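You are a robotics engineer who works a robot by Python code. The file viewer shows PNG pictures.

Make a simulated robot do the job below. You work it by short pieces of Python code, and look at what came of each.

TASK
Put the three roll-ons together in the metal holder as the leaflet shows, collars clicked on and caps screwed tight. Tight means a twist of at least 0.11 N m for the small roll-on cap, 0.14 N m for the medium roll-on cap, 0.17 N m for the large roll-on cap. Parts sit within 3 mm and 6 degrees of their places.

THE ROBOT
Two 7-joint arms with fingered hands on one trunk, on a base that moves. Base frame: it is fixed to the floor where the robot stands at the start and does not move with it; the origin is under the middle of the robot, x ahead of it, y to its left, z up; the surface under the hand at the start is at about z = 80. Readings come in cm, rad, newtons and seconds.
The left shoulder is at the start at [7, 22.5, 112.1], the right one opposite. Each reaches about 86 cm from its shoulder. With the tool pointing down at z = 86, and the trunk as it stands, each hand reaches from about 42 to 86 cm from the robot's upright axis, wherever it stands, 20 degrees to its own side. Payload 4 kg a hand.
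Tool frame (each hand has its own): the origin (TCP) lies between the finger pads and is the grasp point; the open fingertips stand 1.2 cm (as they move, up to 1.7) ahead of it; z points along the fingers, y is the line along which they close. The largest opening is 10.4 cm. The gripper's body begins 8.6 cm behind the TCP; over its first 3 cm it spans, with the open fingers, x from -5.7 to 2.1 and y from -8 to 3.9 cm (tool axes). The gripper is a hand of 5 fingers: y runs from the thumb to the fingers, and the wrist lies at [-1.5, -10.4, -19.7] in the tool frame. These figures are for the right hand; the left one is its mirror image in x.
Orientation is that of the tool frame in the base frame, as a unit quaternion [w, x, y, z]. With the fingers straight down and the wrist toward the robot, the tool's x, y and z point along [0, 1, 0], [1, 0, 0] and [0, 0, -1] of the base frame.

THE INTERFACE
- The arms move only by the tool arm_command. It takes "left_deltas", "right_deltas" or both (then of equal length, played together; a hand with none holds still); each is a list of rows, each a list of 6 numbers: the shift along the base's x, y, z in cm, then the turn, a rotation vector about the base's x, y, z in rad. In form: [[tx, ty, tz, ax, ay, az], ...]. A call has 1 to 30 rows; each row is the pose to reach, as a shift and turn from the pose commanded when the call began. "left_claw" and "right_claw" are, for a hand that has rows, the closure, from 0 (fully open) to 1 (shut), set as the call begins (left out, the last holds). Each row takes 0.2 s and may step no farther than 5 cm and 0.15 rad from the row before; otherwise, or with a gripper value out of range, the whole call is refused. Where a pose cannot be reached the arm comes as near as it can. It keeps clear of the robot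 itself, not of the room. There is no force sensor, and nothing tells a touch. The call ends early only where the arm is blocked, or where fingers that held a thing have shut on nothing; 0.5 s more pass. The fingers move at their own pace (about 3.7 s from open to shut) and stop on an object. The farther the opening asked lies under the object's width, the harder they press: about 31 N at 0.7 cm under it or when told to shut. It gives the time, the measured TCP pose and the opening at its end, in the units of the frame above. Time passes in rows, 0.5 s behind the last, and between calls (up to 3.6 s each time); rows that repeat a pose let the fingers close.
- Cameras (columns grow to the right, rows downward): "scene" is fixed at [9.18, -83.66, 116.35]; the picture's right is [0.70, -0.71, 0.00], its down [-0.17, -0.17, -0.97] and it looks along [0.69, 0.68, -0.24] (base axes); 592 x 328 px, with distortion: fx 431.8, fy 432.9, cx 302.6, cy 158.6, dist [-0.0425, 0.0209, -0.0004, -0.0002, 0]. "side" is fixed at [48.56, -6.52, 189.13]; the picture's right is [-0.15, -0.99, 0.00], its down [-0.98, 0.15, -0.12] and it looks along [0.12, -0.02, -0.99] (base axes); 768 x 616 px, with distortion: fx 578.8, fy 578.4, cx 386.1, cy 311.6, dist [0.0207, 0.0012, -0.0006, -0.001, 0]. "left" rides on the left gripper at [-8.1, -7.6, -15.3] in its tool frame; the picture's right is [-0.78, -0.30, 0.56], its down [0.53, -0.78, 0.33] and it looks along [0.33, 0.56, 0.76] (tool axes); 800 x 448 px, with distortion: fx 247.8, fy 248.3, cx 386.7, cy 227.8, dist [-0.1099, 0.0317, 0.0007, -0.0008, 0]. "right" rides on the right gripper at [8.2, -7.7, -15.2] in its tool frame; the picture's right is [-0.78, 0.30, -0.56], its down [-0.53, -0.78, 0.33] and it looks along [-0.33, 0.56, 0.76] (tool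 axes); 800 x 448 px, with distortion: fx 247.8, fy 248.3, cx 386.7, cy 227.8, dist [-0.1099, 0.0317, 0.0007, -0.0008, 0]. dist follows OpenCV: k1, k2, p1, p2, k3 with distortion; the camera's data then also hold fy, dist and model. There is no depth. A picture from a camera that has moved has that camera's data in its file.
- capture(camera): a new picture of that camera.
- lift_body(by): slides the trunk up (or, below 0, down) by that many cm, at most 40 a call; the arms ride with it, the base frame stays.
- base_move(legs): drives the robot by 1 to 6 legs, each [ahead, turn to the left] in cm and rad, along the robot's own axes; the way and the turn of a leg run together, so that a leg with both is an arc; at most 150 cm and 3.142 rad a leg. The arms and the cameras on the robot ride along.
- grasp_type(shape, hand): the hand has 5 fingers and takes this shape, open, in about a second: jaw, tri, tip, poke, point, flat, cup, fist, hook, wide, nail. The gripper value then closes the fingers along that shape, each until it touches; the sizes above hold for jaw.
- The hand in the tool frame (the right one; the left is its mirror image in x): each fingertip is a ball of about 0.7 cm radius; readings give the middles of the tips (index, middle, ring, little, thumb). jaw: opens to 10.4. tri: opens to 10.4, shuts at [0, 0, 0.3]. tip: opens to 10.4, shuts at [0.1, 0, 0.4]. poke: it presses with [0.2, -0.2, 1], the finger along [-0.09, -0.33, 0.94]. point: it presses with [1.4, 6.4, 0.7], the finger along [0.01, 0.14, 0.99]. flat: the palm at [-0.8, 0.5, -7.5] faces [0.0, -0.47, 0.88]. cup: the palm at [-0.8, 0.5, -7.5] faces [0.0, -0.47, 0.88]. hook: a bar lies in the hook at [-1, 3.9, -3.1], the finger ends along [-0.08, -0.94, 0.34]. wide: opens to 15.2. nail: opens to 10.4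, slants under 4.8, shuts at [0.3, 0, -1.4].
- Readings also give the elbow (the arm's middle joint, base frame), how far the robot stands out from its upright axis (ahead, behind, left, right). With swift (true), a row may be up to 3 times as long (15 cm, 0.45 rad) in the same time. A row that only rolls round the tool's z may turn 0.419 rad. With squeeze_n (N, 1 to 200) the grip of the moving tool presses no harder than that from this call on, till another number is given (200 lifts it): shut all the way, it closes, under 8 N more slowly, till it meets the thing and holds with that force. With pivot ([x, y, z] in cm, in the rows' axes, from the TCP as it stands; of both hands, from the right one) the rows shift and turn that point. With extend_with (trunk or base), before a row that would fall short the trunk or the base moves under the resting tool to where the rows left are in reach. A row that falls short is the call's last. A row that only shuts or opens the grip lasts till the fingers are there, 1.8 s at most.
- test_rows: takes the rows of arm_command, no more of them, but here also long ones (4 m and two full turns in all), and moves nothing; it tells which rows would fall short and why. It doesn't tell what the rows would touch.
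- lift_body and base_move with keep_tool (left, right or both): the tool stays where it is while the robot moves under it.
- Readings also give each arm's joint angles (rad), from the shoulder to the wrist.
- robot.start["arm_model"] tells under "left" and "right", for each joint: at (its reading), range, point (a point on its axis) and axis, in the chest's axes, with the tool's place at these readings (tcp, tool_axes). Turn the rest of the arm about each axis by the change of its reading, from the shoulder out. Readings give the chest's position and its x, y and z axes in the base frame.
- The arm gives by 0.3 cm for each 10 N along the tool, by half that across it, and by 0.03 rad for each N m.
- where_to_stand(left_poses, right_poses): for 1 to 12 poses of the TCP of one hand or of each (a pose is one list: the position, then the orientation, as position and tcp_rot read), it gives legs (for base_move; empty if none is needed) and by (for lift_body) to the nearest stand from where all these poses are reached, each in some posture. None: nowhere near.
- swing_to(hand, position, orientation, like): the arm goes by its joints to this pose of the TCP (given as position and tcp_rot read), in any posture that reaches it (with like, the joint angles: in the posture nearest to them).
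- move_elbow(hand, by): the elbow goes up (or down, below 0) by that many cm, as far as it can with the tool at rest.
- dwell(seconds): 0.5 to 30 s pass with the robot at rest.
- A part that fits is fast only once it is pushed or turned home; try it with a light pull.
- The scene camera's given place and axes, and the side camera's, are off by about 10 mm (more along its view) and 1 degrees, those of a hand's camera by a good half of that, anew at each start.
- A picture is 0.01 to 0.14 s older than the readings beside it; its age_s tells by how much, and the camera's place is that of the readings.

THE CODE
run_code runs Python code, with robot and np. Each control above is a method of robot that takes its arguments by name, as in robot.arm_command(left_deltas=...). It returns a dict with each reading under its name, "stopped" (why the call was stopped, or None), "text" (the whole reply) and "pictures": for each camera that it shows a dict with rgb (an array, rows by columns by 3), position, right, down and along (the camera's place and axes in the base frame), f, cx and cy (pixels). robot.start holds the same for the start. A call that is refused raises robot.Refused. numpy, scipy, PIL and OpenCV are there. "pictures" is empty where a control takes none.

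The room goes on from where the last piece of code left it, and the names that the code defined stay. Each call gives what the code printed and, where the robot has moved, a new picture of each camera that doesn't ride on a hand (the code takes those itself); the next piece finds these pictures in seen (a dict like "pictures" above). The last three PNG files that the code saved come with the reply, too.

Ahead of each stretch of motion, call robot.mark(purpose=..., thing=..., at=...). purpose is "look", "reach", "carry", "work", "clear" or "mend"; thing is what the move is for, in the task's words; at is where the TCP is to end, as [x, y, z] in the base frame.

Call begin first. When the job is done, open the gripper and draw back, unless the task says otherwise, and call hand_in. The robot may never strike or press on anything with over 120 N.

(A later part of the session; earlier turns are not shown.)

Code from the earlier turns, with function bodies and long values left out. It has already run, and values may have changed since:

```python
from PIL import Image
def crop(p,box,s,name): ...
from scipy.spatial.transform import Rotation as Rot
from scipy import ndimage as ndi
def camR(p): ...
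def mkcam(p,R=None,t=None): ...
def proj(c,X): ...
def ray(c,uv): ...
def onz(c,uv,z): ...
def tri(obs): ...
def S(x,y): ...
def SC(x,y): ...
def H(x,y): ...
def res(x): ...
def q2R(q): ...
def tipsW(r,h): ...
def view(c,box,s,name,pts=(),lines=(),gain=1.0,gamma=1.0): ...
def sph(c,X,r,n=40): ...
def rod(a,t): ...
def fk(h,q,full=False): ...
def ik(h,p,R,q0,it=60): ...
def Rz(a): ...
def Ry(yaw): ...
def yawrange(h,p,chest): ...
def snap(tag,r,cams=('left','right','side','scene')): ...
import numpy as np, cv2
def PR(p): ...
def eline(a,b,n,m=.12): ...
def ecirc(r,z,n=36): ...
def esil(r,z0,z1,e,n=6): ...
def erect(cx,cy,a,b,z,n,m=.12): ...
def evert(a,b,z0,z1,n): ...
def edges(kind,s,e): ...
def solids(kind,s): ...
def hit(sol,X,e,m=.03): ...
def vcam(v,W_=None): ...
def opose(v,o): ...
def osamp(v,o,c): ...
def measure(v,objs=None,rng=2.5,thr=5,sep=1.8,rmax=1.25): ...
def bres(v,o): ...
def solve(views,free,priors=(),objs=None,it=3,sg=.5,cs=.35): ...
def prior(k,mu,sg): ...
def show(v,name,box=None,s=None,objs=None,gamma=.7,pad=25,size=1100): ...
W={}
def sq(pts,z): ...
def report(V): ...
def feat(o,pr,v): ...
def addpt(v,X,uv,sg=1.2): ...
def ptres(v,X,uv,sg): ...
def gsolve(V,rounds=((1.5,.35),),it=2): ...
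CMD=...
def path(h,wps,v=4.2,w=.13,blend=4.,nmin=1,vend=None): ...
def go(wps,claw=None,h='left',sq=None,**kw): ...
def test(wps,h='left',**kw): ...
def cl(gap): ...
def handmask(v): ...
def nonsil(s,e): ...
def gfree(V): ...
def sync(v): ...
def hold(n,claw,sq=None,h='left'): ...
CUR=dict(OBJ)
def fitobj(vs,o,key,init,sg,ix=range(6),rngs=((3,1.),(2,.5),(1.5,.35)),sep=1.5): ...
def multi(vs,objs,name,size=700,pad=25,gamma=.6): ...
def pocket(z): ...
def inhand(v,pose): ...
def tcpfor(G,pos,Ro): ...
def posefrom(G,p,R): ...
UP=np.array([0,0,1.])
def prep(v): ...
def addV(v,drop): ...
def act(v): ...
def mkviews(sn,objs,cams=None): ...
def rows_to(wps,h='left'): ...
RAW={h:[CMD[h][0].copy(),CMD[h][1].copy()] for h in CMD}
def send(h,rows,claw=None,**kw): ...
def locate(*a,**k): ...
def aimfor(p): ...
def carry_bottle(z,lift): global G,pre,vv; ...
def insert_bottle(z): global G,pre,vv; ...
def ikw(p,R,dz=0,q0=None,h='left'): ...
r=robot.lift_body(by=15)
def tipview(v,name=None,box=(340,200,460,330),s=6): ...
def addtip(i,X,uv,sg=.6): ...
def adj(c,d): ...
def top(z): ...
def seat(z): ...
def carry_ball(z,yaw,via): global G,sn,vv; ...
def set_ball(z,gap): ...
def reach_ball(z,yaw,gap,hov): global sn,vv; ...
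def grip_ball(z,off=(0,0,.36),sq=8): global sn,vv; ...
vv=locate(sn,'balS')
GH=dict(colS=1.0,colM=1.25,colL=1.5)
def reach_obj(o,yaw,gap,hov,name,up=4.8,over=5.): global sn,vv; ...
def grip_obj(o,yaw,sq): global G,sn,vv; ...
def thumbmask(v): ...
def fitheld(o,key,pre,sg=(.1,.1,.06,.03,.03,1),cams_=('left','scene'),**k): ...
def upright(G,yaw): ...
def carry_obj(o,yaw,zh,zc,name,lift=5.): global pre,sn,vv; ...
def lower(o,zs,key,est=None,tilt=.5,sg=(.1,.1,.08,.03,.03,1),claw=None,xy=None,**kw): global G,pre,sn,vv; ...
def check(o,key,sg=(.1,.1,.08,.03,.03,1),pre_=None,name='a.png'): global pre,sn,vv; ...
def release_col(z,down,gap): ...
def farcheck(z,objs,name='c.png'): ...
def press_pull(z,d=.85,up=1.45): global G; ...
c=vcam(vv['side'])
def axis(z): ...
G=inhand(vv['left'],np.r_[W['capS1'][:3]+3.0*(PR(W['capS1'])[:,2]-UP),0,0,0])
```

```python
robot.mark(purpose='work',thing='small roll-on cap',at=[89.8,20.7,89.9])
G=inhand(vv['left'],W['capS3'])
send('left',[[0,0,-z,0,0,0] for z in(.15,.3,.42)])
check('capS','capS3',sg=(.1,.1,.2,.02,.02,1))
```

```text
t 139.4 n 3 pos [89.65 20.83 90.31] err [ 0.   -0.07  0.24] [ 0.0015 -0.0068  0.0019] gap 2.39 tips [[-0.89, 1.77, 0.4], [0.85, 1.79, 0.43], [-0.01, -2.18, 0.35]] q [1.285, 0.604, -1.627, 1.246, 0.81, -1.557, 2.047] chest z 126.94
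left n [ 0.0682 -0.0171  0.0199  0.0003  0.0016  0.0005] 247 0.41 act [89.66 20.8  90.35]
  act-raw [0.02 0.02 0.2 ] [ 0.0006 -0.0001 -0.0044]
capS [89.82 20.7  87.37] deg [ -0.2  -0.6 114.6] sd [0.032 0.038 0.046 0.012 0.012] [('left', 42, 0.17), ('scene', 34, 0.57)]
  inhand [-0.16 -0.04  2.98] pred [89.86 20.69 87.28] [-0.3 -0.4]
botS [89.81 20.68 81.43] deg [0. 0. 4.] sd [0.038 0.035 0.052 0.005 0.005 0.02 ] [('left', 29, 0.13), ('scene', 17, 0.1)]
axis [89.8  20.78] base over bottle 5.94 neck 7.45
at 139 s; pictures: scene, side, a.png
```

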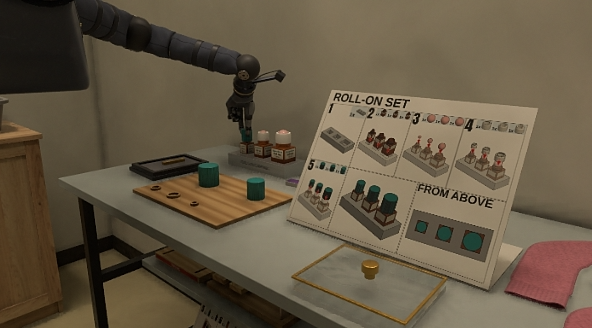

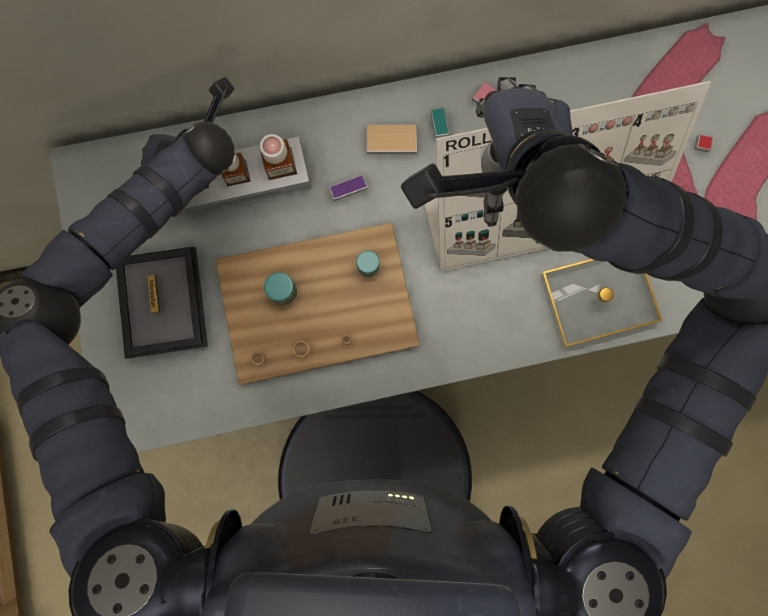

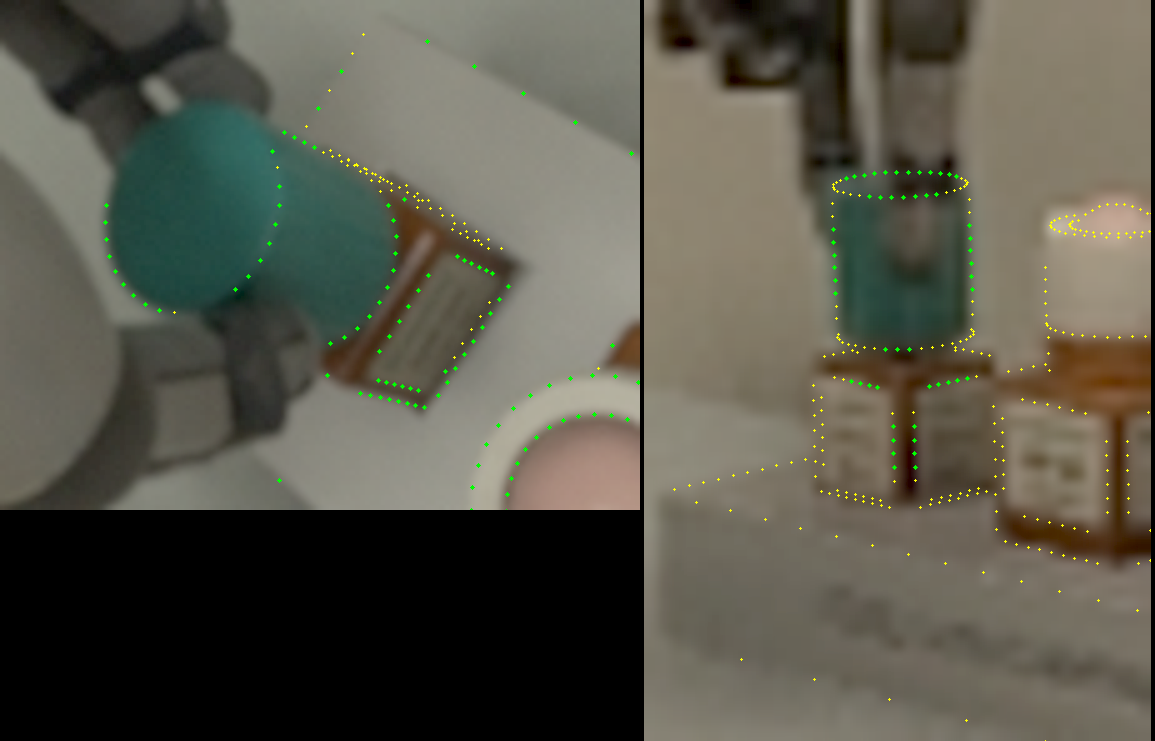

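```python
ME=(np.array([.02,.06,-.12]),Rot.from_rotvec([-.001,.003,-.002]).as_matrix())
def nominal(): CMD['left']=[RAW['left'][0]+ME[0],ME[1]@RAW['left'][1]]
def yawof(R): return np.degrees(np.arctan2(R[1,1],R[0,1]))
def prof(total,step):
    for n in range(1,31):
        k=np.arange(n);sp=np.minimum(np.minimum(1,.35+.35*k),.3+.35*k[::-1])
        if sp.sum()*step>=abs(total):break
    return np.cumsum(sp)/sp.sum()
def stroke(z,yaw1,dz,step=.147,**kw):
    nominal();p0,R0=CMD['left'];y0=yawof(R0);g=(G[0]+G[1][:,2]*(G[0][2]-.4))*[1,1,0];ax=pocket(z)[:2];wps=[]
    c0=(p0+R0@g)[:2];e0=Rot.from_matrix(R0@Ry(y0).T).as_rotvec();print('g',g.round(2),'centre',c0.round(2),'pocket',ax.round(2),'tilt',e0.round(3))
    for s in prof(np.radians(yaw1-y0),step):
        R=Rz(np.radians((yaw1-y0)*s))@R0;f=min(1,3*s);wps.append((np.r_[c0+(ax-c0)*f,p0[2]+dz*s]-R@g*[1,1,0],R))
    send('left',rows_to(wps),**kw)
stroke('S',-75,-.03)
check('capS','capS3',sg=(.1,.1,.2,.02,.02,1))
```

```text
g [-0.21 -0.02  0.  ] centre [89.83 20.74] pocket [89.8  20.68] tilt [-0.003 -0.011 -0.   ]
t 143.6 n 19 pos [90.06 20.66 90.29] err [ 0.06 -0.06  0.29] [-0.0087  0.002  -0.0031] gap 2.3 tips [[-0.89, 1.77, 0.4], [0.85, 1.79, 0.43], [-0.01, -2.18, 0.35]] q [1.21, 0.737, -1.44, 0.824, 2.117, -1.075, -1.326] chest z 126.95
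left n [-0.0252  0.0138 -0.0515 -0.0009  0.003   0.0018] 412 0.26 act [90.06 20.67 90.22]
  act-raw [0.07 0.01 0.11] [-0.0079  0.0035 -0.0022]
capS [89.78 20.72 87.32] deg [ -0.4   0.4 -25.1] sd [0.029 0.03  0.039 0.01  0.008] [('left', 46, 0.19), ('scene', 28, 0.24)]
  inhand [-0.2  -0.15  2.91] pred [89.81 20.61 87.15] [-0.5  0.7]
botS [89.79 20.73 81.45] deg [0. 0. 3.] sd [0.031 0.033 0.049 0.005 0.005 0.011] [('left', 32, 0.18), ('scene', 16, 0.08)]
axis [89.8  20.78] base over bottle 5.86 neck 7.45
at 144 s; pictures: scene, side, a.png
```

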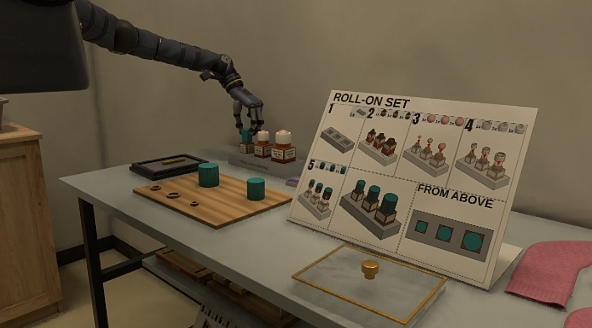

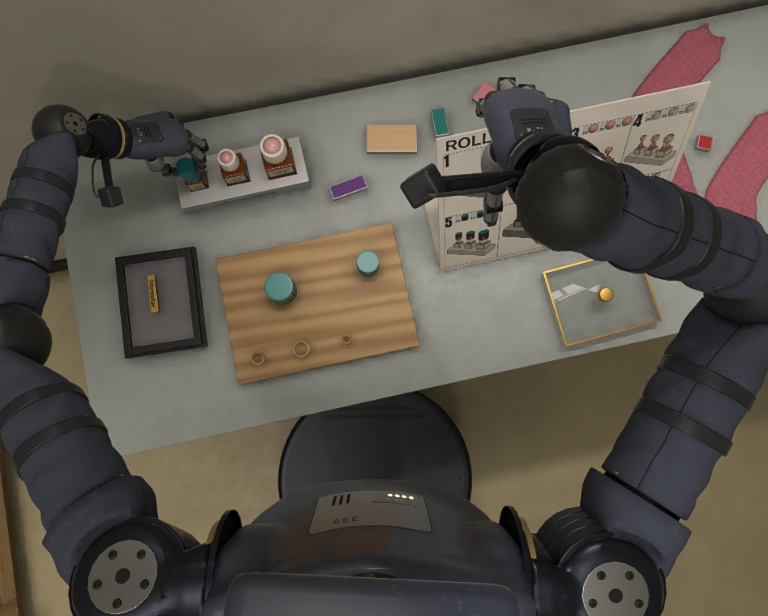

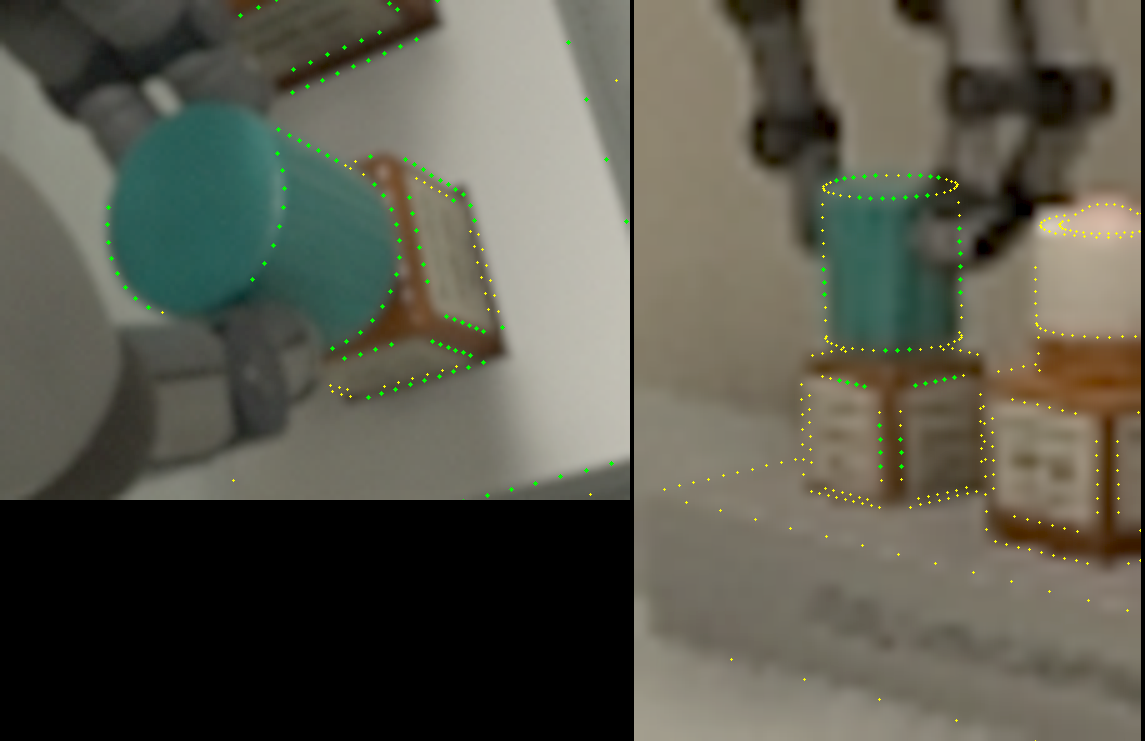

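```python
def ribs(v,o,N=240,zr=(.15,.8),avg=0):
    c=vcam(v);p=W[v['objs'][o]];Rr,Hh=W['sh_'+o];e=c['t']-p[:3];a0=np.arctan2(e[1],e[0])
    th=a0+np.linspace(-1.05,1.05,N);zz=np.linspace(zr[0]*Hh,zr[1]*Hh,30);T,Z=np.meshgrid(th,zz)
    X=np.c_[Rr*np.cos(T.ravel()),Rr*np.sin(T.ravel()),Z.ravel()]@PR(np.r_[p[:5],0]).T+p[:3];u=proj(c,X)
    im=c['rgb'].astype(float).mean(2);I=ndi.map_coordinates(im,[u[:,1],u[:,0]],order=3).reshape(T.shape)
    I=np.log(I);I-=ndi.gaussian_filter1d(I,14,axis=1);return th,I
def ribimg(vs,o,name):
    Image.fromarray(np.vstack([np.pad(cv2.resize(np.clip(128+ribs(v,o)[1]*2500,0,255).astype(np.uint8),(960,90)),((0,6),(0,0))) for v in vs])).save(name)
KEEP=[]
def keep(o):
    k='%s_k%d'%(o,len(KEEP));W[k]=W[CUR[o]].copy();KEEP.append({c:dict(vv[c],objs=dict(vv[c]['objs'],**{o:k})) for c in('left','scene')})
def rewind(z,yaw1,gap,sq):
    global G
    o='cap'+z
    hold(1,cl(gap));nominal();p0,R0=CMD['left'];y0=yawof(R0);R1=Ry(yaw1)
    p1=np.r_[(W[o+'3'][:2]+pocket(z)[:2])/2,W[o+'3'][2]+GH[o]+.36]-R1@np.array([-.08,-.03,0])
    Ra=Ry(y0+3);Rb=Ry(y0+11);wps=[((p0+p1)/2,Ra),(p1,Rb)];rest=yaw1-y0-11
    n=int(np.ceil(rest/17))+1;sp=np.minimum(1,.3+.35*np.arange(n)[::-1]);sp[0]=.8
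    wps+=[(p1,Ry(y0+11+rest*s)) for s in np.cumsum(sp)/sp.sum()]
    send('left',rows_to(wps))
    hold(1,1,sq=sq)
    check(o,o+'3',sg=(.1,.1,.1,.02,.02,1),pre_=W[o+'3'].copy());G=inhand(vv['left'],W[o+'3']);keep(o)
keep('capS')
rewind('S',65,3.9,10)
ribimg([k[c] for c in('left','scene') for k in KEEP],'capS','b.png')
```

```text
t 145.1 n 1 pos [90.09 20.59 90.03] err [ 0.09 -0.13  0.03] [-0.0067  0.0023 -0.0031] gap 3.91 tips [[-0.85, 2.75, 0.44], [0.86, 2.65, 0.39], [-0.08, -2.77, 0.25]] q [1.206, 0.733, -1.44, 0.819, 2.117, -1.075, -1.332] chest z 127.04
t 148.0 n 11 pos [89.72 20.81 90.35] err [-0.01  0.05  0.07] [-0.0011  0.0043  0.0031] gap 3.91 tips [[-0.85, 2.75, 0.44], [0.86, 2.65, 0.39], [-0.08, -2.77, 0.25]] q [1.255, 0.593, -1.569, 1.225, 0.787, -1.585, 2.014] chest z 127.07
t 149.5 n 1 pos [89.72 20.79 90.35] err [-0.01  0.03  0.07] [-0.0007  0.0063  0.0007] gap 2.54 tips [[-0.93, 2.01, 0.39], [0.88, 1.91, 0.34], [-0.02, -2.28, 0.28]] q [1.255, 0.593, -1.569, 1.225, 0.787, -1.585, 2.011] chest z 127.07
left n [ 0.0632 -0.0058 -0.0865  0.0004  0.0019  0.0001] 269 0.44 act [89.71 20.76 90.26]
  act-raw [-0.    0.06 -0.14] [-0.0015  0.0052 -0.0016]
capS [89.79 20.71 87.27] deg [ -0.4   0.5 -25.1] sd [0.033 0.038 0.039 0.012 0.012] [('left', 43, 0.2), ('scene', 34, 0.28)]
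  inhand [-0.12 -0.01  2.98] pred [89.78 20.72 87.32] [-0.4  0.4]
botS [89.82 20.71 81.43] deg [0.  0.  2.8] sd [0.031 0.035 0.051 0.005 0.005 0.014] [('left', 30, 0.21), ('scene', 17, 0.13)]
axis [89.8  20.78] base over bottle 5.84 neck 7.45
at 149 s; pictures: scene, side, a.png, b.png
```

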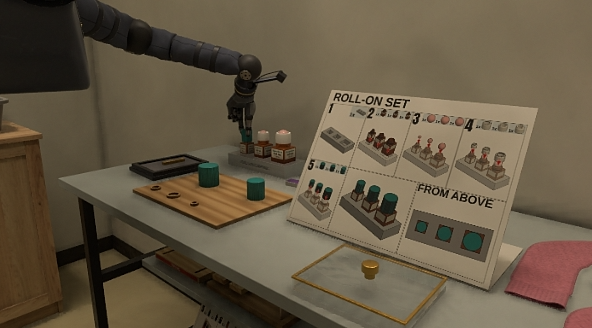

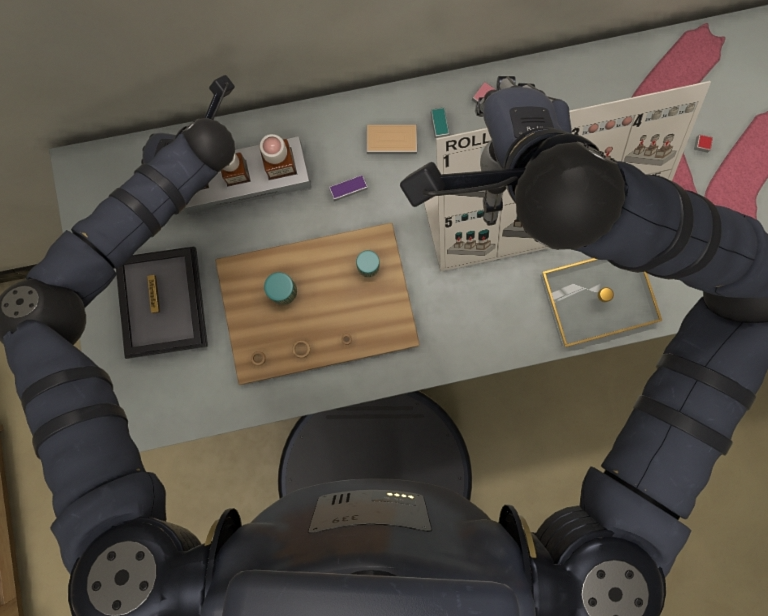

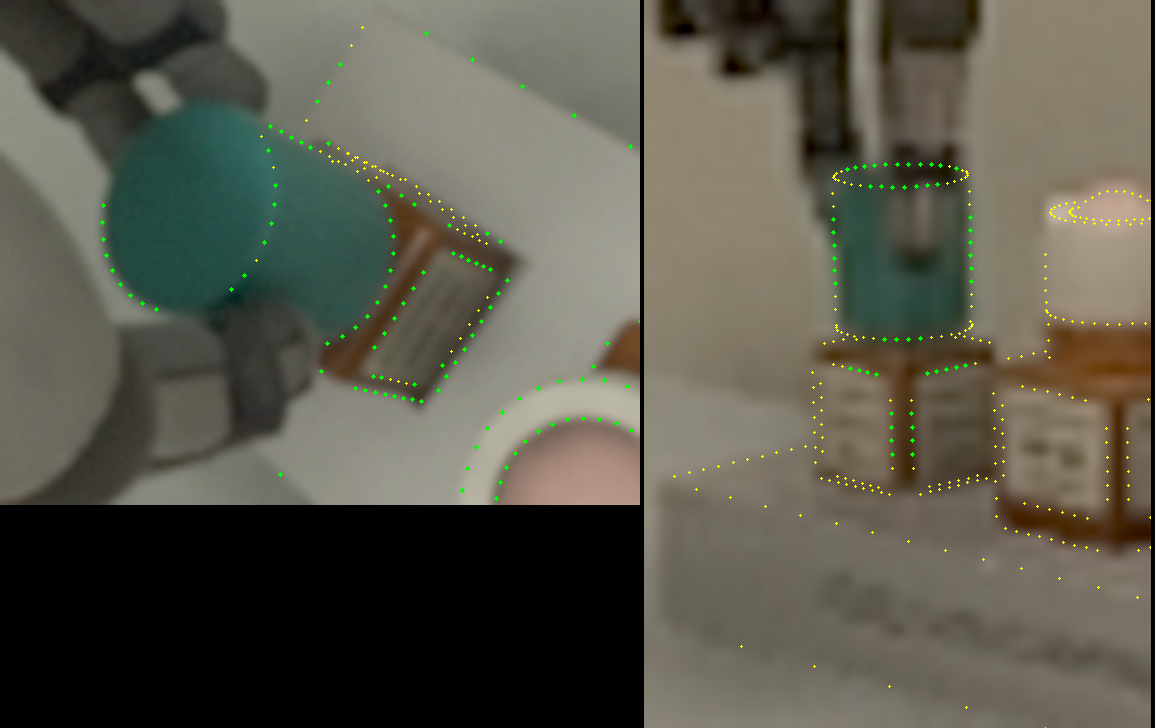

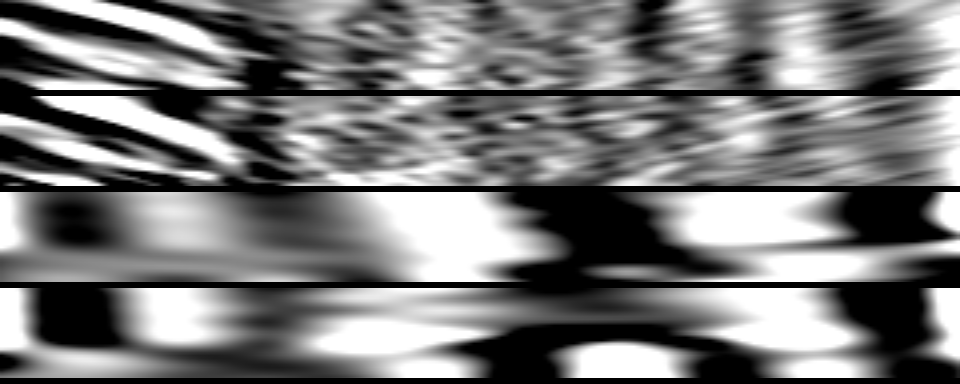

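```python
def holdercheck():
    v=vv['side'];o=v['objs']['hol'];fitobj([v],'hol','hol1',W['hol0'],[.5,.5,.01,1,1,.1],ix=[0,1,5]);CUR['hol']='hol0';v['objs']['hol']=o;print('   was',W['hol0'][:2].round(2),np.degrees(W['hol0'][5]).round(1))
stroke('S',-75,-.2)
check('capS','capS3',sg=(.1,.1,.2,.02,.02,1));keep('capS');holdercheck()
```

```text
g [-0.11  0.01  0.  ] centre [89.83 20.72] pocket [89.8  20.68] tilt [ 0.     0.006 -0.   ]
t 153.8 n 19 pos [89.92 20.7  90.2 ] err [ 0.02 -0.02  0.12] [-0.0049 -0.0015 -0.0009] gap 2.4 tips [[-1.01, 1.97, 0.48], [0.88, 1.91, 0.34], [0.09, -2.19, 0.33]] q [1.192, 0.757, -1.412, 0.873, 2.072, -1.051, -1.304] chest z 127.08
left n [-0.0109  0.1111 -0.0366 -0.0007  0.0029  0.0007] 392 0.26 act [89.94 20.76 90.09]
  act-raw [ 0.06  0.1  -0.11] [-0.0028 -0.0007 -0.0012]
capS [89.79 20.74 87.17] deg [   0.3    0.3 -165.1] sd [0.028 0.029 0.035 0.009 0.01 ] [('left', 47, 0.23), ('scene', 29, 0.18)]
  inhand [-0.16 -0.03  2.93] pred [89.84 20.73 87.11] [0.2 0. ]
botS [89.78 20.74 81.45] deg [0.1 0.  2.9] sd [0.032 0.033 0.05  0.005 0.005 0.011] [('left', 34, 0.14), ('scene', 17, 0.11)]
axis [89.8  20.78] base over bottle 5.72 neck 7.45
hol [90.39 12.77 83.66] deg [0.  0.  4.2] sd [0.016 0.026 0.003] [('side', 64, 0.07)]
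   was [90.38 12.75] 4.2
at 154 s; pictures: scene, side, a.png
```

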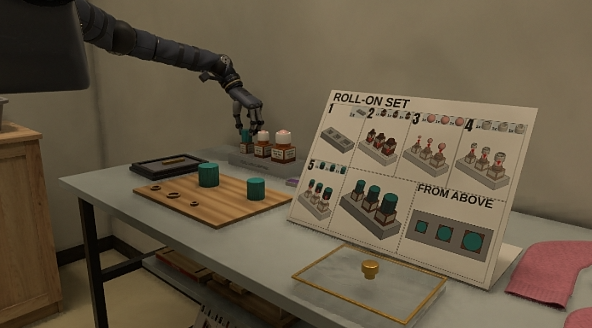

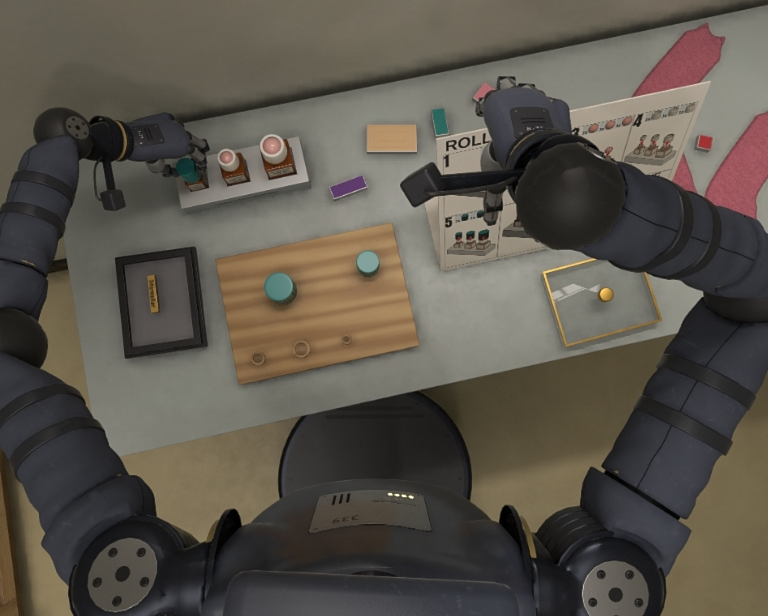

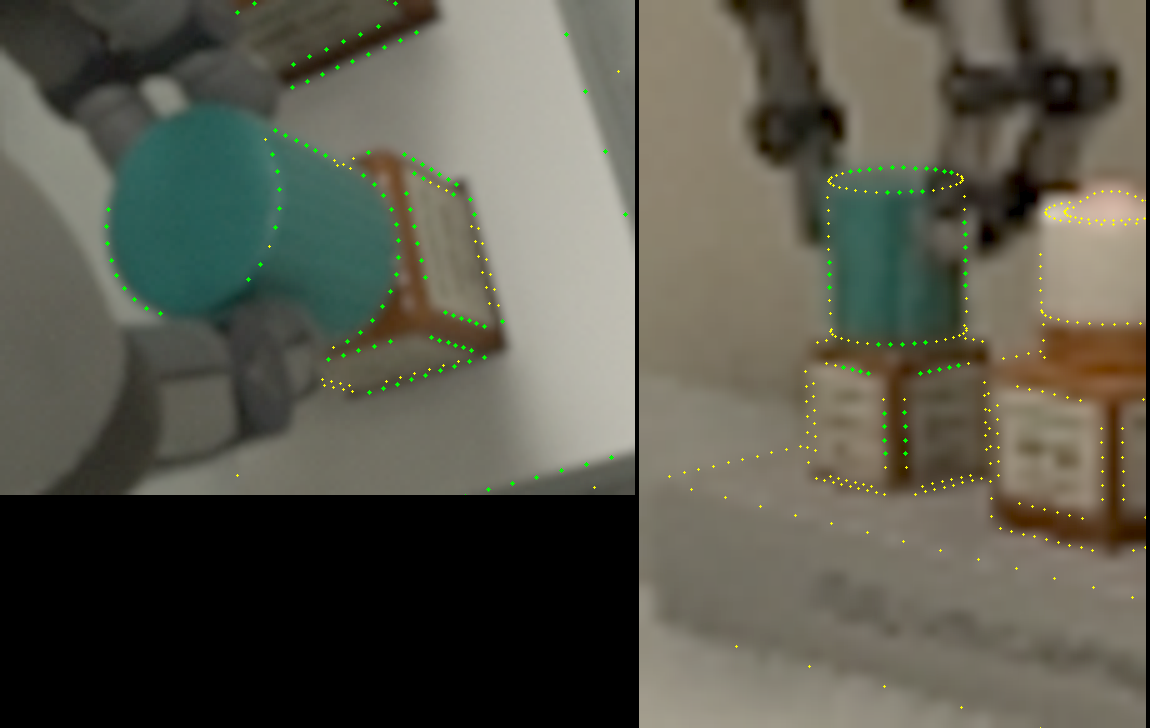

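```python
rewind('S',65,3.9,10)
stroke('S',-75,-.18)
check('capS','capS3',sg=(.1,.1,.2,.02,.02,1));keep('capS');holdercheck()
```

```text
t 155.3 n 1 pos [89.93 20.69 90.16] err [ 0.03 -0.03  0.08] [-0.0049 -0.0015 -0.0009] gap 3.9 tips [[-0.89, 2.75, 0.47], [0.89, 2.62, 0.33], [-0.09, -2.79, 0.31]] q [1.192, 0.757, -1.412, 0.873, 2.072, -1.051, -1.304] chest z 127.08
t 158.1 n 11 pos [89.73 20.75 90.16] err [-0.   -0.02  0.03] [-0.0054  0.0033  0.0007] gap 3.89 tips [[-0.89, 2.75, 0.47], [0.89, 2.62, 0.33], [-0.09, -2.79, 0.31]] q [1.169, 0.588, -1.421, 1.223, 0.686, -1.625, 1.962] chest z 127.04
t 159.6 n 1 pos [89.68 20.71 90.1 ] err [-0.05 -0.06 -0.03] [-0.003   0.0048 -0.0032] gap 2.38 tips [[-0.86, 1.81, 0.41], [0.9, 1.93, 0.38], [-0.07, -2.13, 0.28]] q [1.169, 0.588, -1.421, 1.222, 0.686, -1.625, 1.958] chest z 127.04
left n [ 0.1092 -0.0102 -0.0296 -0.0001  0.002   0.0002] 266 0.43 act [89.75 20.76 90.08]
  act-raw [ 0.04  0.05 -0.16] [-0.0042  0.0031 -0.0033]
capS [89.81 20.75 87.15] deg [  -0.1    0.2 -165.1] sd [0.037 0.042 0.041 0.014 0.013] [('left', 38, 0.31), ('scene', 33, 0.34)]
  inhand [-0.07  0.03  2.93] pred [89.79 20.74 87.17] [0.3 0.3]
botS [89.82 20.74 81.42] deg [0. 0. 2.] sd [0.03  0.036 0.053 0.005 0.005 0.013] [('left', 26, 0.13), ('scene', 16, 0.09)]
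axis [89.8  20.78] base over bottle 5.73 neck 7.45
g [-0.07  0.02  0.  ] centre [89.81 20.77] pocket [89.8  20.68] tilt [ 0.     0.006 -0.   ]
t 163.8 n 19 pos [89.82 20.58 89.98] err [-0.04 -0.14  0.03] [-0.0051  0.0004 -0.0009] gap 2.38 tips [[-0.86, 1.81, 0.41], [0.9, 1.93, 0.38], [-0.07, -2.13, 0.28]] q [1.145, 0.75, -1.309, 0.873, 1.993, -1.082, -1.288] chest z 127.07
left n [-0.0119  0.0716 -0.0183 -0.001   0.0033  0.0003] 393 0.26 act [89.81 20.7  89.97]
  act-raw [-0.02  0.03 -0.1 ] [-0.0041  0.003  -0.002 ]
capS [89.74 20.66 87.12] deg [-0.4 -0.4 55. ] sd [0.028 0.031 0.034 0.01  0.01 ] [('left', 45, 0.25), ('scene', 33, 0.14)]
  inhand [-0.08  0.    2.85] pred [89.75 20.64 87.03] [-0.3  0. ]
botS [89.75 20.72 81.46] deg [ 0.1 -0.   3.2] sd [0.033 0.034 0.049 0.005 0.005 0.012] [('left', 32, 0.15), ('scene', 17, 0.1)]
axis [89.8  20.78] base over bottle 5.66 neck 7.45
hol [90.39 12.77 83.66] deg [0.  0.  4.2] sd [0.016 0.026 0.003] [('side', 61, 0.06)]
   was [90.38 12.75] 4.2
at 164 s; pictures: scene, side, a.png
```

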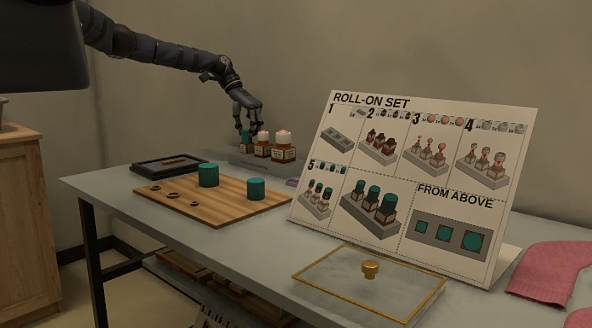

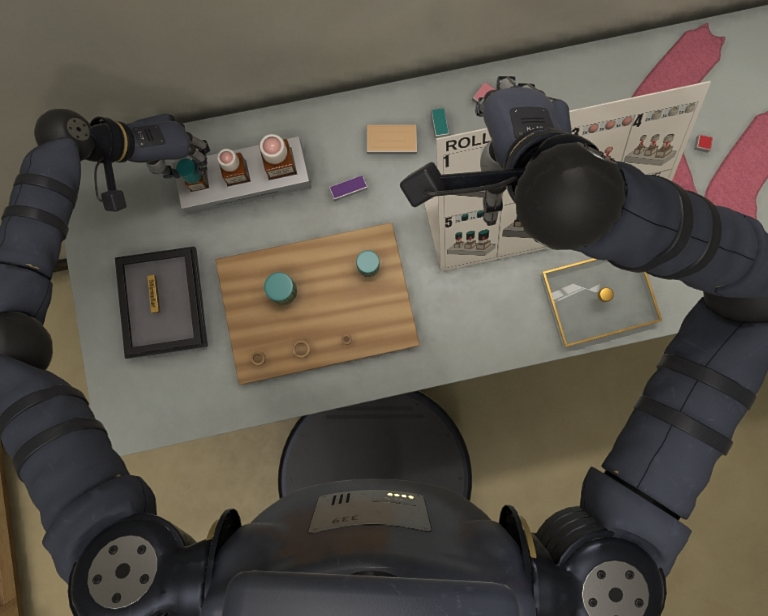

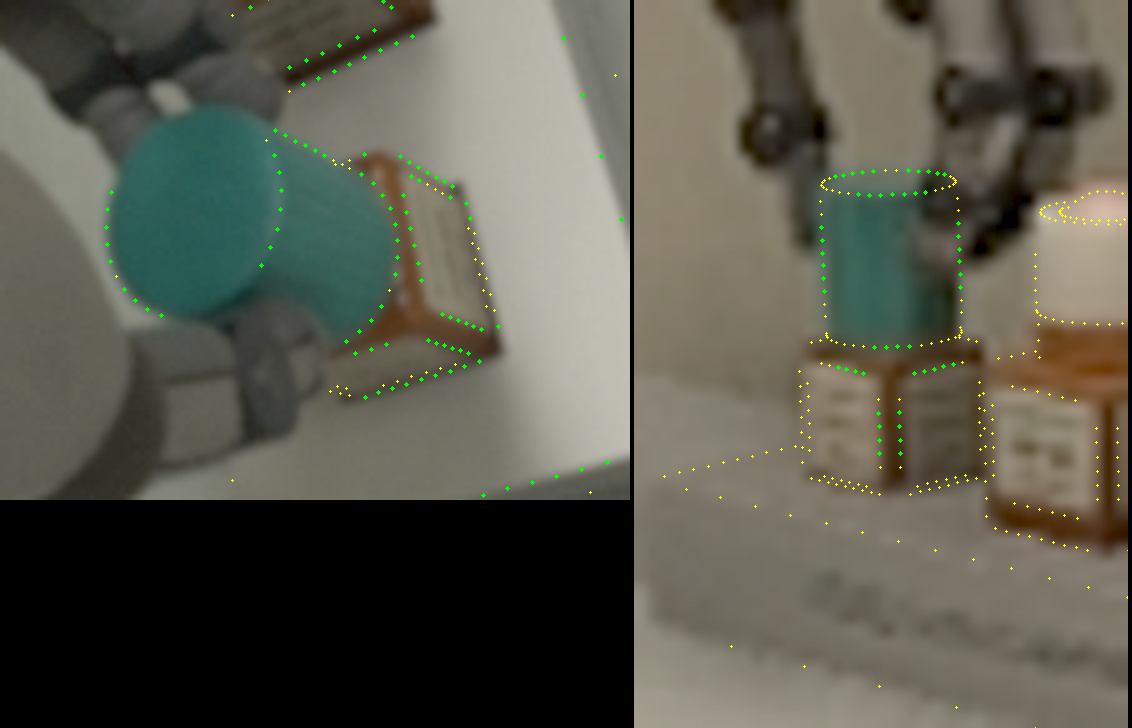

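```python
rewind('S',65,3.9,10)
stroke('S',-75,-.16)
check('capS','capS3',sg=(.1,.1,.2,.02,.02,1));keep('capS');holdercheck()
```

```text
t 165.3 n 1 pos [89.82 20.59 89.96] err [-0.04 -0.13  0.01] [-0.0032  0.0007  0.0011] gap 3.8 tips [[-0.88, 2.57, 0.41], [0.94, 2.78, 0.38], [-0.03, -2.7, 0.3]] q [1.145, 0.75, -1.311, 0.873, 1.991, -1.082, -1.285] chest z 127.07
t 168.1 n 11 pos [89.62 20.72 90.12] err [-0.09 -0.01  0.04] [-0.0004 -0.002   0.0051] gap 3.79 tips [[-0.88, 2.57, 0.41], [0.94, 2.78, 0.38], [-0.03, -2.7, 0.3]] q [1.096, 0.572, -1.293, 1.223, 0.588, -1.667, 1.915] chest z 127.08
t 169.6 n 1 pos [89.58 20.7  90.05] err [-0.13 -0.03 -0.03] [ 0.     -0.      0.0007] gap 2.44 tips [[-0.83, 1.81, 0.41], [0.83, 1.83, 0.36], [0.01, -2.22, 0.21]] q [1.096, 0.572, -1.293, 1.223, 0.586, -1.665, 1.913] chest z 127.08
left n [ 0.1564  0.0515 -0.0021 -0.0001  0.0004 -0.0009] 208 0.54 act [89.67 20.7  90.03]
  act-raw [-0.02  0.02 -0.17] [-0.0014 -0.0023 -0.0017]
capS [89.75 20.62 87.06] deg [ 0.1 -0.2 55. ] sd [0.041 0.042 0.041 0.014 0.014] [('left', 34, 0.32), ('scene', 32, 0.21)]
  inhand [-0.11 -0.03  2.96] pred [89.74 20.66 87.12] [-0.4 -0.4]
botS [89.78 20.64 81.41] deg [ 0.1 -0.   3.6] sd [0.028 0.035 0.052 0.005 0.005 0.013] [('left', 29, 0.18), ('scene', 17, 0.09)]
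axis [89.8  20.78] base over bottle 5.65 neck 7.45
g [-0.1  -0.04  0.  ] centre [89.78 20.65] pocket [89.8  20.68] tilt [ 0.     0.006 -0.   ]
t 173.7 n 19 pos [90.02 20.6  89.87] err [ 0.11 -0.06 -0.05] [-0.0071  0.0002  0.005 ] gap 2.44 tips [[-0.82, 1.79, 0.37], [0.84, 1.69, 0.43], [-0.31, -2.24, 0.24]] q [1.119, 0.742, -1.246, 0.871, 1.941, -1.096, -1.269] chest z 127.02
left n [-0.0192  0.0485 -0.0128 -0.0008  0.0037  0.0024] 394 0.26 act [89.97 20.64 89.86]
  act-raw [ 0.08  0.03 -0.18] [-0.0044  0.0025  0.0065]
capS [89.81 20.66 86.98] deg [ -0.6  -0.5 -84.6] sd [0.028 0.029 0.033 0.01  0.008] [('left', 46, 0.12), ('scene', 35, 0.26)]
  inhand [-0.15 -0.07  2.88] pred [89.86 20.63 86.9 ] [-0.5  0.1]
botS [89.77 20.74 81.45] deg [0. 0. 3.] sd [0.033 0.033 0.049 0.005 0.005 0.011] [('left', 33, 0.12), ('scene', 17, 0.12)]
axis [89.8  20.78] base over bottle 5.52 neck 7.45
hol [90.39 12.77 83.66] deg [0.  0.  4.2] sd [0.016 0.026 0.003] [('side', 62, 0.09)]
   was [90.38 12.75] 4.2
at 174 s; pictures: scene, side, a.png
```

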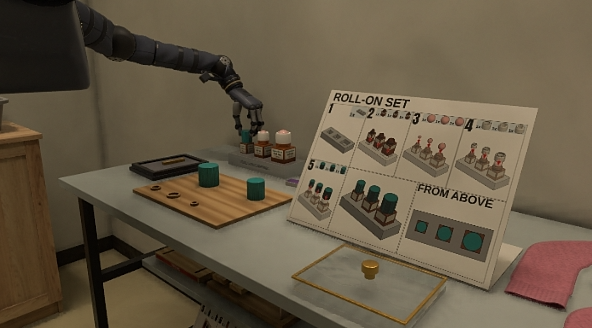

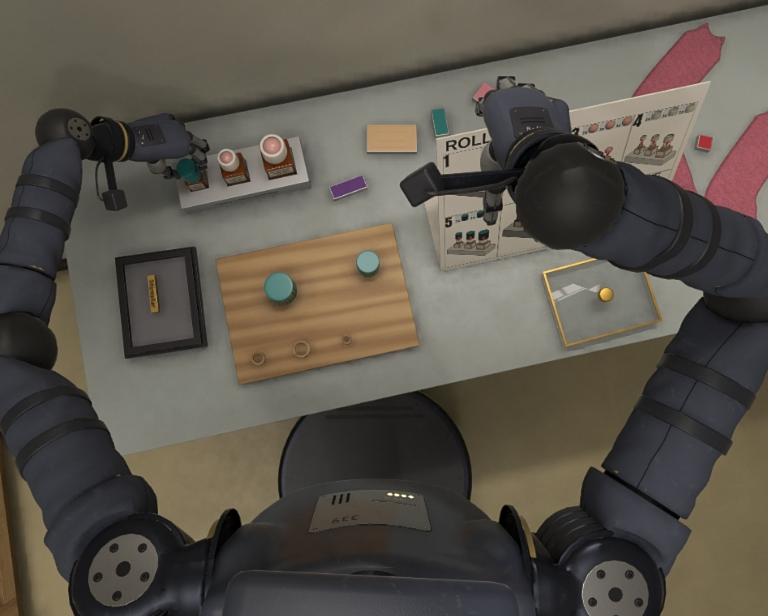

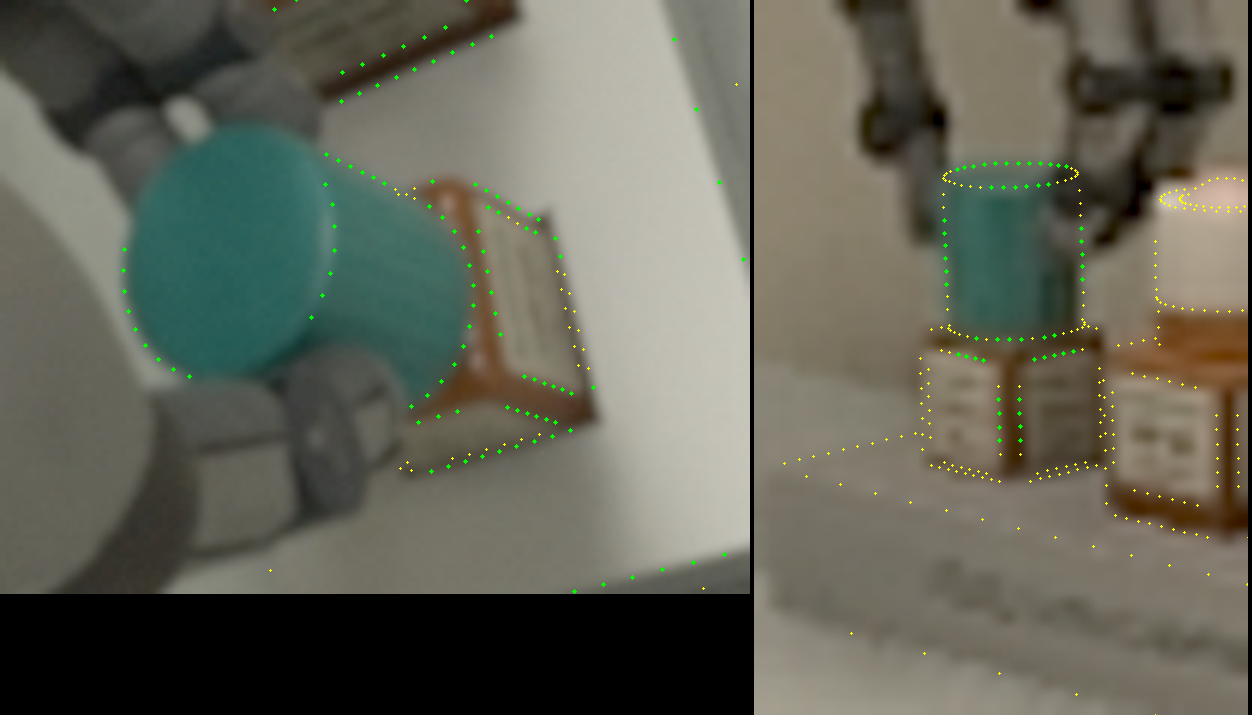

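```python
def avgview(cn,n=16):
    v=dict(vv[cn]);v['objs']=dict(v['objs']);im=np.mean([robot.capture(camera=cn)['pictures'][cn]['rgb'].astype(float) for _ in range(n)],0);v['c0']=dict(v['c0'],rgb=im)
    for o in v['objs']:
        if o[:3]=='cap': k='%s_a%d'%(o,len(W));W[k]=W[v['objs'][o]].copy();v['objs'][o]=k
    return v
A0=[avgview('left'),avgview('scene',6)]
G=inhand(vv['left'],W['capS3'])
stroke('S',-81,0,step=.04)
check('capS','capS3',sg=(.1,.1,.2,.02,.02,1));holdercheck()
A1=[avgview('left'),avgview('scene',6)]
def ribcmp(vs,o,name,a0=None):
    rows=[]
    for v in vs:
        th,I=ribs(v,o);a0=th[len(th)//2] if a0 is None else a0
        J=np.array([np.interp(a0+np.linspace(-1.05,1.05,240),th,row) for row in I]);rows.append(np.pad(cv2.resize(np.clip(128+J*3500,0,255).astype(np.uint8),(960,100)),((0,6),(0,0))))
    if name: Image.fromarray(np.vstack(rows)).save(name)
ribcmp([A0[0],A1[0]],'capS','b.png')
Image.fromarray(np.hstack([cv2.resize(np.clip(a[1]['c0']['rgb'][122:158,234:260]*2.2,0,255).astype(np.uint8),None,fx=14,fy=14,interpolation=cv2.INTER_NEAREST) for a in(A0,A1)])).save('c.png')
```

```text
g [-0.17 -0.1   0.  ] centre [89.72 20.71] pocket [89.8  20.68] tilt [0. 0. 0.]
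t 174.8 n 5 pos [90.09 20.62 89.91] err [ 0.11  0.01 -0.01] [-0.002  -0.0002  0.0051] gap 2.38 tips [[-1.01, 1.78, 0.38], [0.85, 1.56, 0.29], [0.29, -2.18, 0.34]] q [1.136, 0.686, -1.232, 0.763, 1.957, -1.192, -1.407] chest z 127.01
left n [ 0.0414  0.0748 -0.0302 -0.0005  0.0029  0.0035] 392 0.27 act [90.13 20.62 89.83]
  act-raw [ 0.18  0.06 -0.21] [-0.0048  0.0053  0.0084]
capS [89.85 20.65 86.95] deg [ -0.5  -0.3 -90.4] sd [0.026 0.029 0.037 0.01  0.01 ] [('left', 46, 0.15), ('scene', 32, 0.34)]
  inhand [-0.26 -0.09  2.88] pred [89.96 20.65 86.95] [-0.7 -0.3]
botS [89.78 20.72 81.48] deg [0.  0.  2.6] sd [0.039 0.041 0.1   0.005 0.005 0.009] [('left', 34, 0.1), ('scene', 8, 0.8)]
axis [89.8  20.78] base over bottle 5.47 neck 7.45
hol [90.39 12.77 83.66] deg [0.  0.  4.2] sd [0.016 0.025 0.003] [('side', 63, 0.07)]
   was [90.38 12.75] 4.2
at 175 s; pictures: scene, side, a.png, b.png, c.png
```

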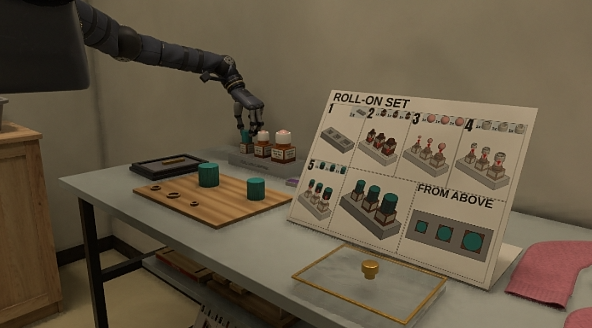

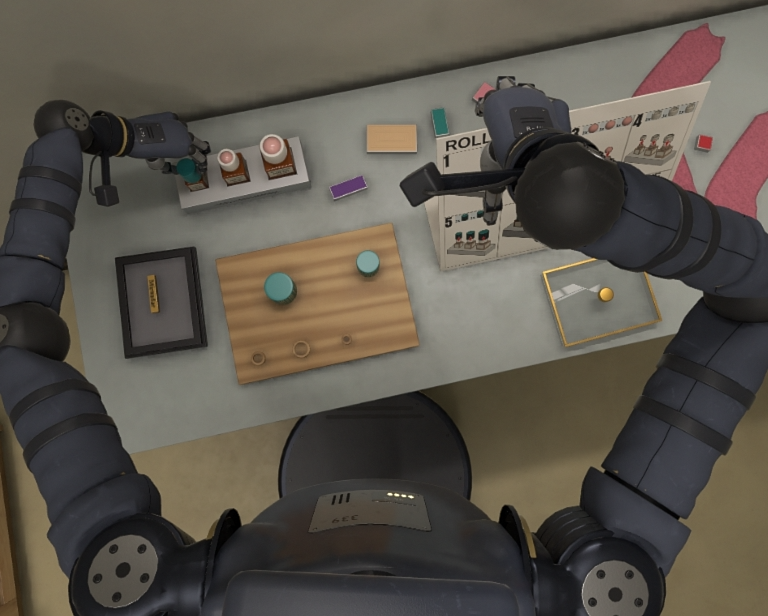

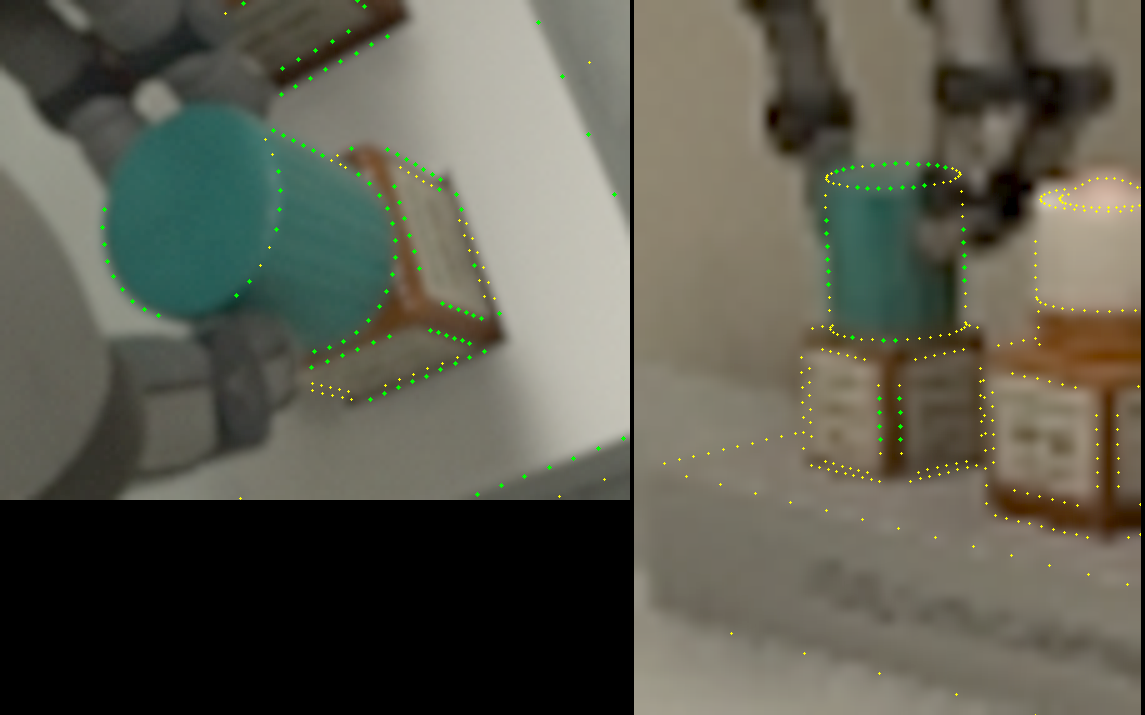

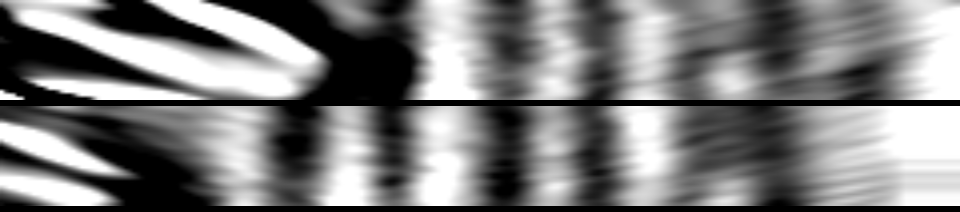

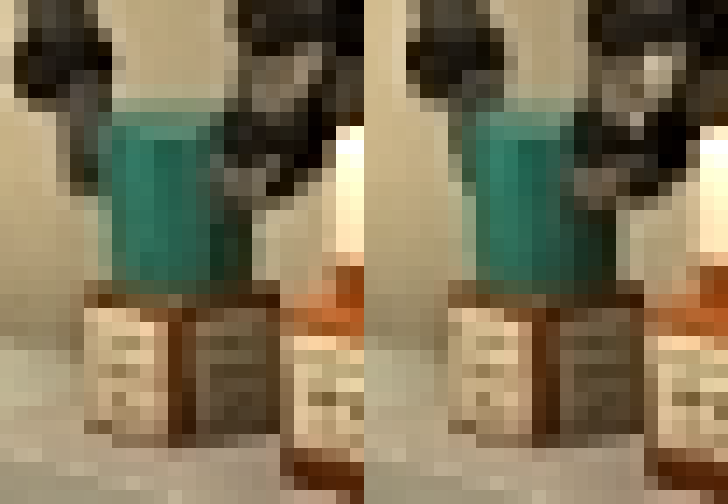

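```python
robot.mark(purpose='clear',thing='small roll-on cap',at=[89.9,20.7,94.5])
hold(1,cl(4.2))
W['capS3'][3:]=0;W['botS3'][[0,1,5]]=W['botS4'][[0,1,5]]
for o in('colS','balS'): CUR.pop(o)
nominal()
reach_obj('capM',0,5.1,.8,'medium roll-on cap',up=5.5,over=5)
farcheck('S',['bot','cap']);farcheck('M',['bot','col'])
```

```text
t 176.3 n 1 pos [90.06 20.61 89.91] err [ 0.08 -0.   -0.01] [-0.0038 -0.0023 -0.0009] gap 4.13 tips [[-0.83, 2.78, 0.51], [0.87, 2.76, 0.39], [0.04, -2.84, 0.3]] q [1.136, 0.684, -1.232, 0.757, 1.957, -1.197, -1.414] chest z 127.01
t 180.0 n 16 pos [69.43 -8.01 85.25] err [-0.28 -0.08 -0.11] [ 0.0028  0.     -0.0028] gap 5.0 tips [[-0.95, 3.23, 0.39], [0.91, 3.24, 0.37], [0.06, -3.4, 0.24]] q [0.876, 0.326, -1.497, 1.791, 0.251, -1.573, 1.593] chest z 127.01
left n [ 0.0602  0.0219  0.0389 -0.0004  0.0013 -0.0011] 227 0.25 act [69.52 -7.98 85.29]
  act-raw [-0.17  0.03 -0.15] [-0.0012  0.0016 -0.0046]
capM [69.7  -7.93 81.  ] deg [0. 0. 0.] sd [0.014 0.012 0.016] [('left', 52, 0.13), ('scene', 54, 0.12)]
[0.04865457 0.19388791 4.2929712 ]
botS [89.79 20.73 81.41] deg [0.  0.  2.8] sd [0.072 0.071 0.094 0.036] [('side', 9, 0.05), ('scene', 8, 0.8)]
capS [89.85 20.74 86.93] deg [0. 0. 0.] sd [0.034 0.03  0.059] [('side', 34, 0.15), ('scene', 28, 0.78)]
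botM [90.3  13.49 81.57] deg [0.  0.  3.6] sd [0.042 0.038 0.059 0.018] [('side', 23, 0.08), ('scene', 22, 0.68)]
colM [90.4  13.5  88.73] deg [0. 0. 0.] sd [0.038 0.024 0.083] [('side', 78, 0.16), ('scene', 8, 0.4)]
at 180 s; pictures: scene, side, a.png, c.png
```

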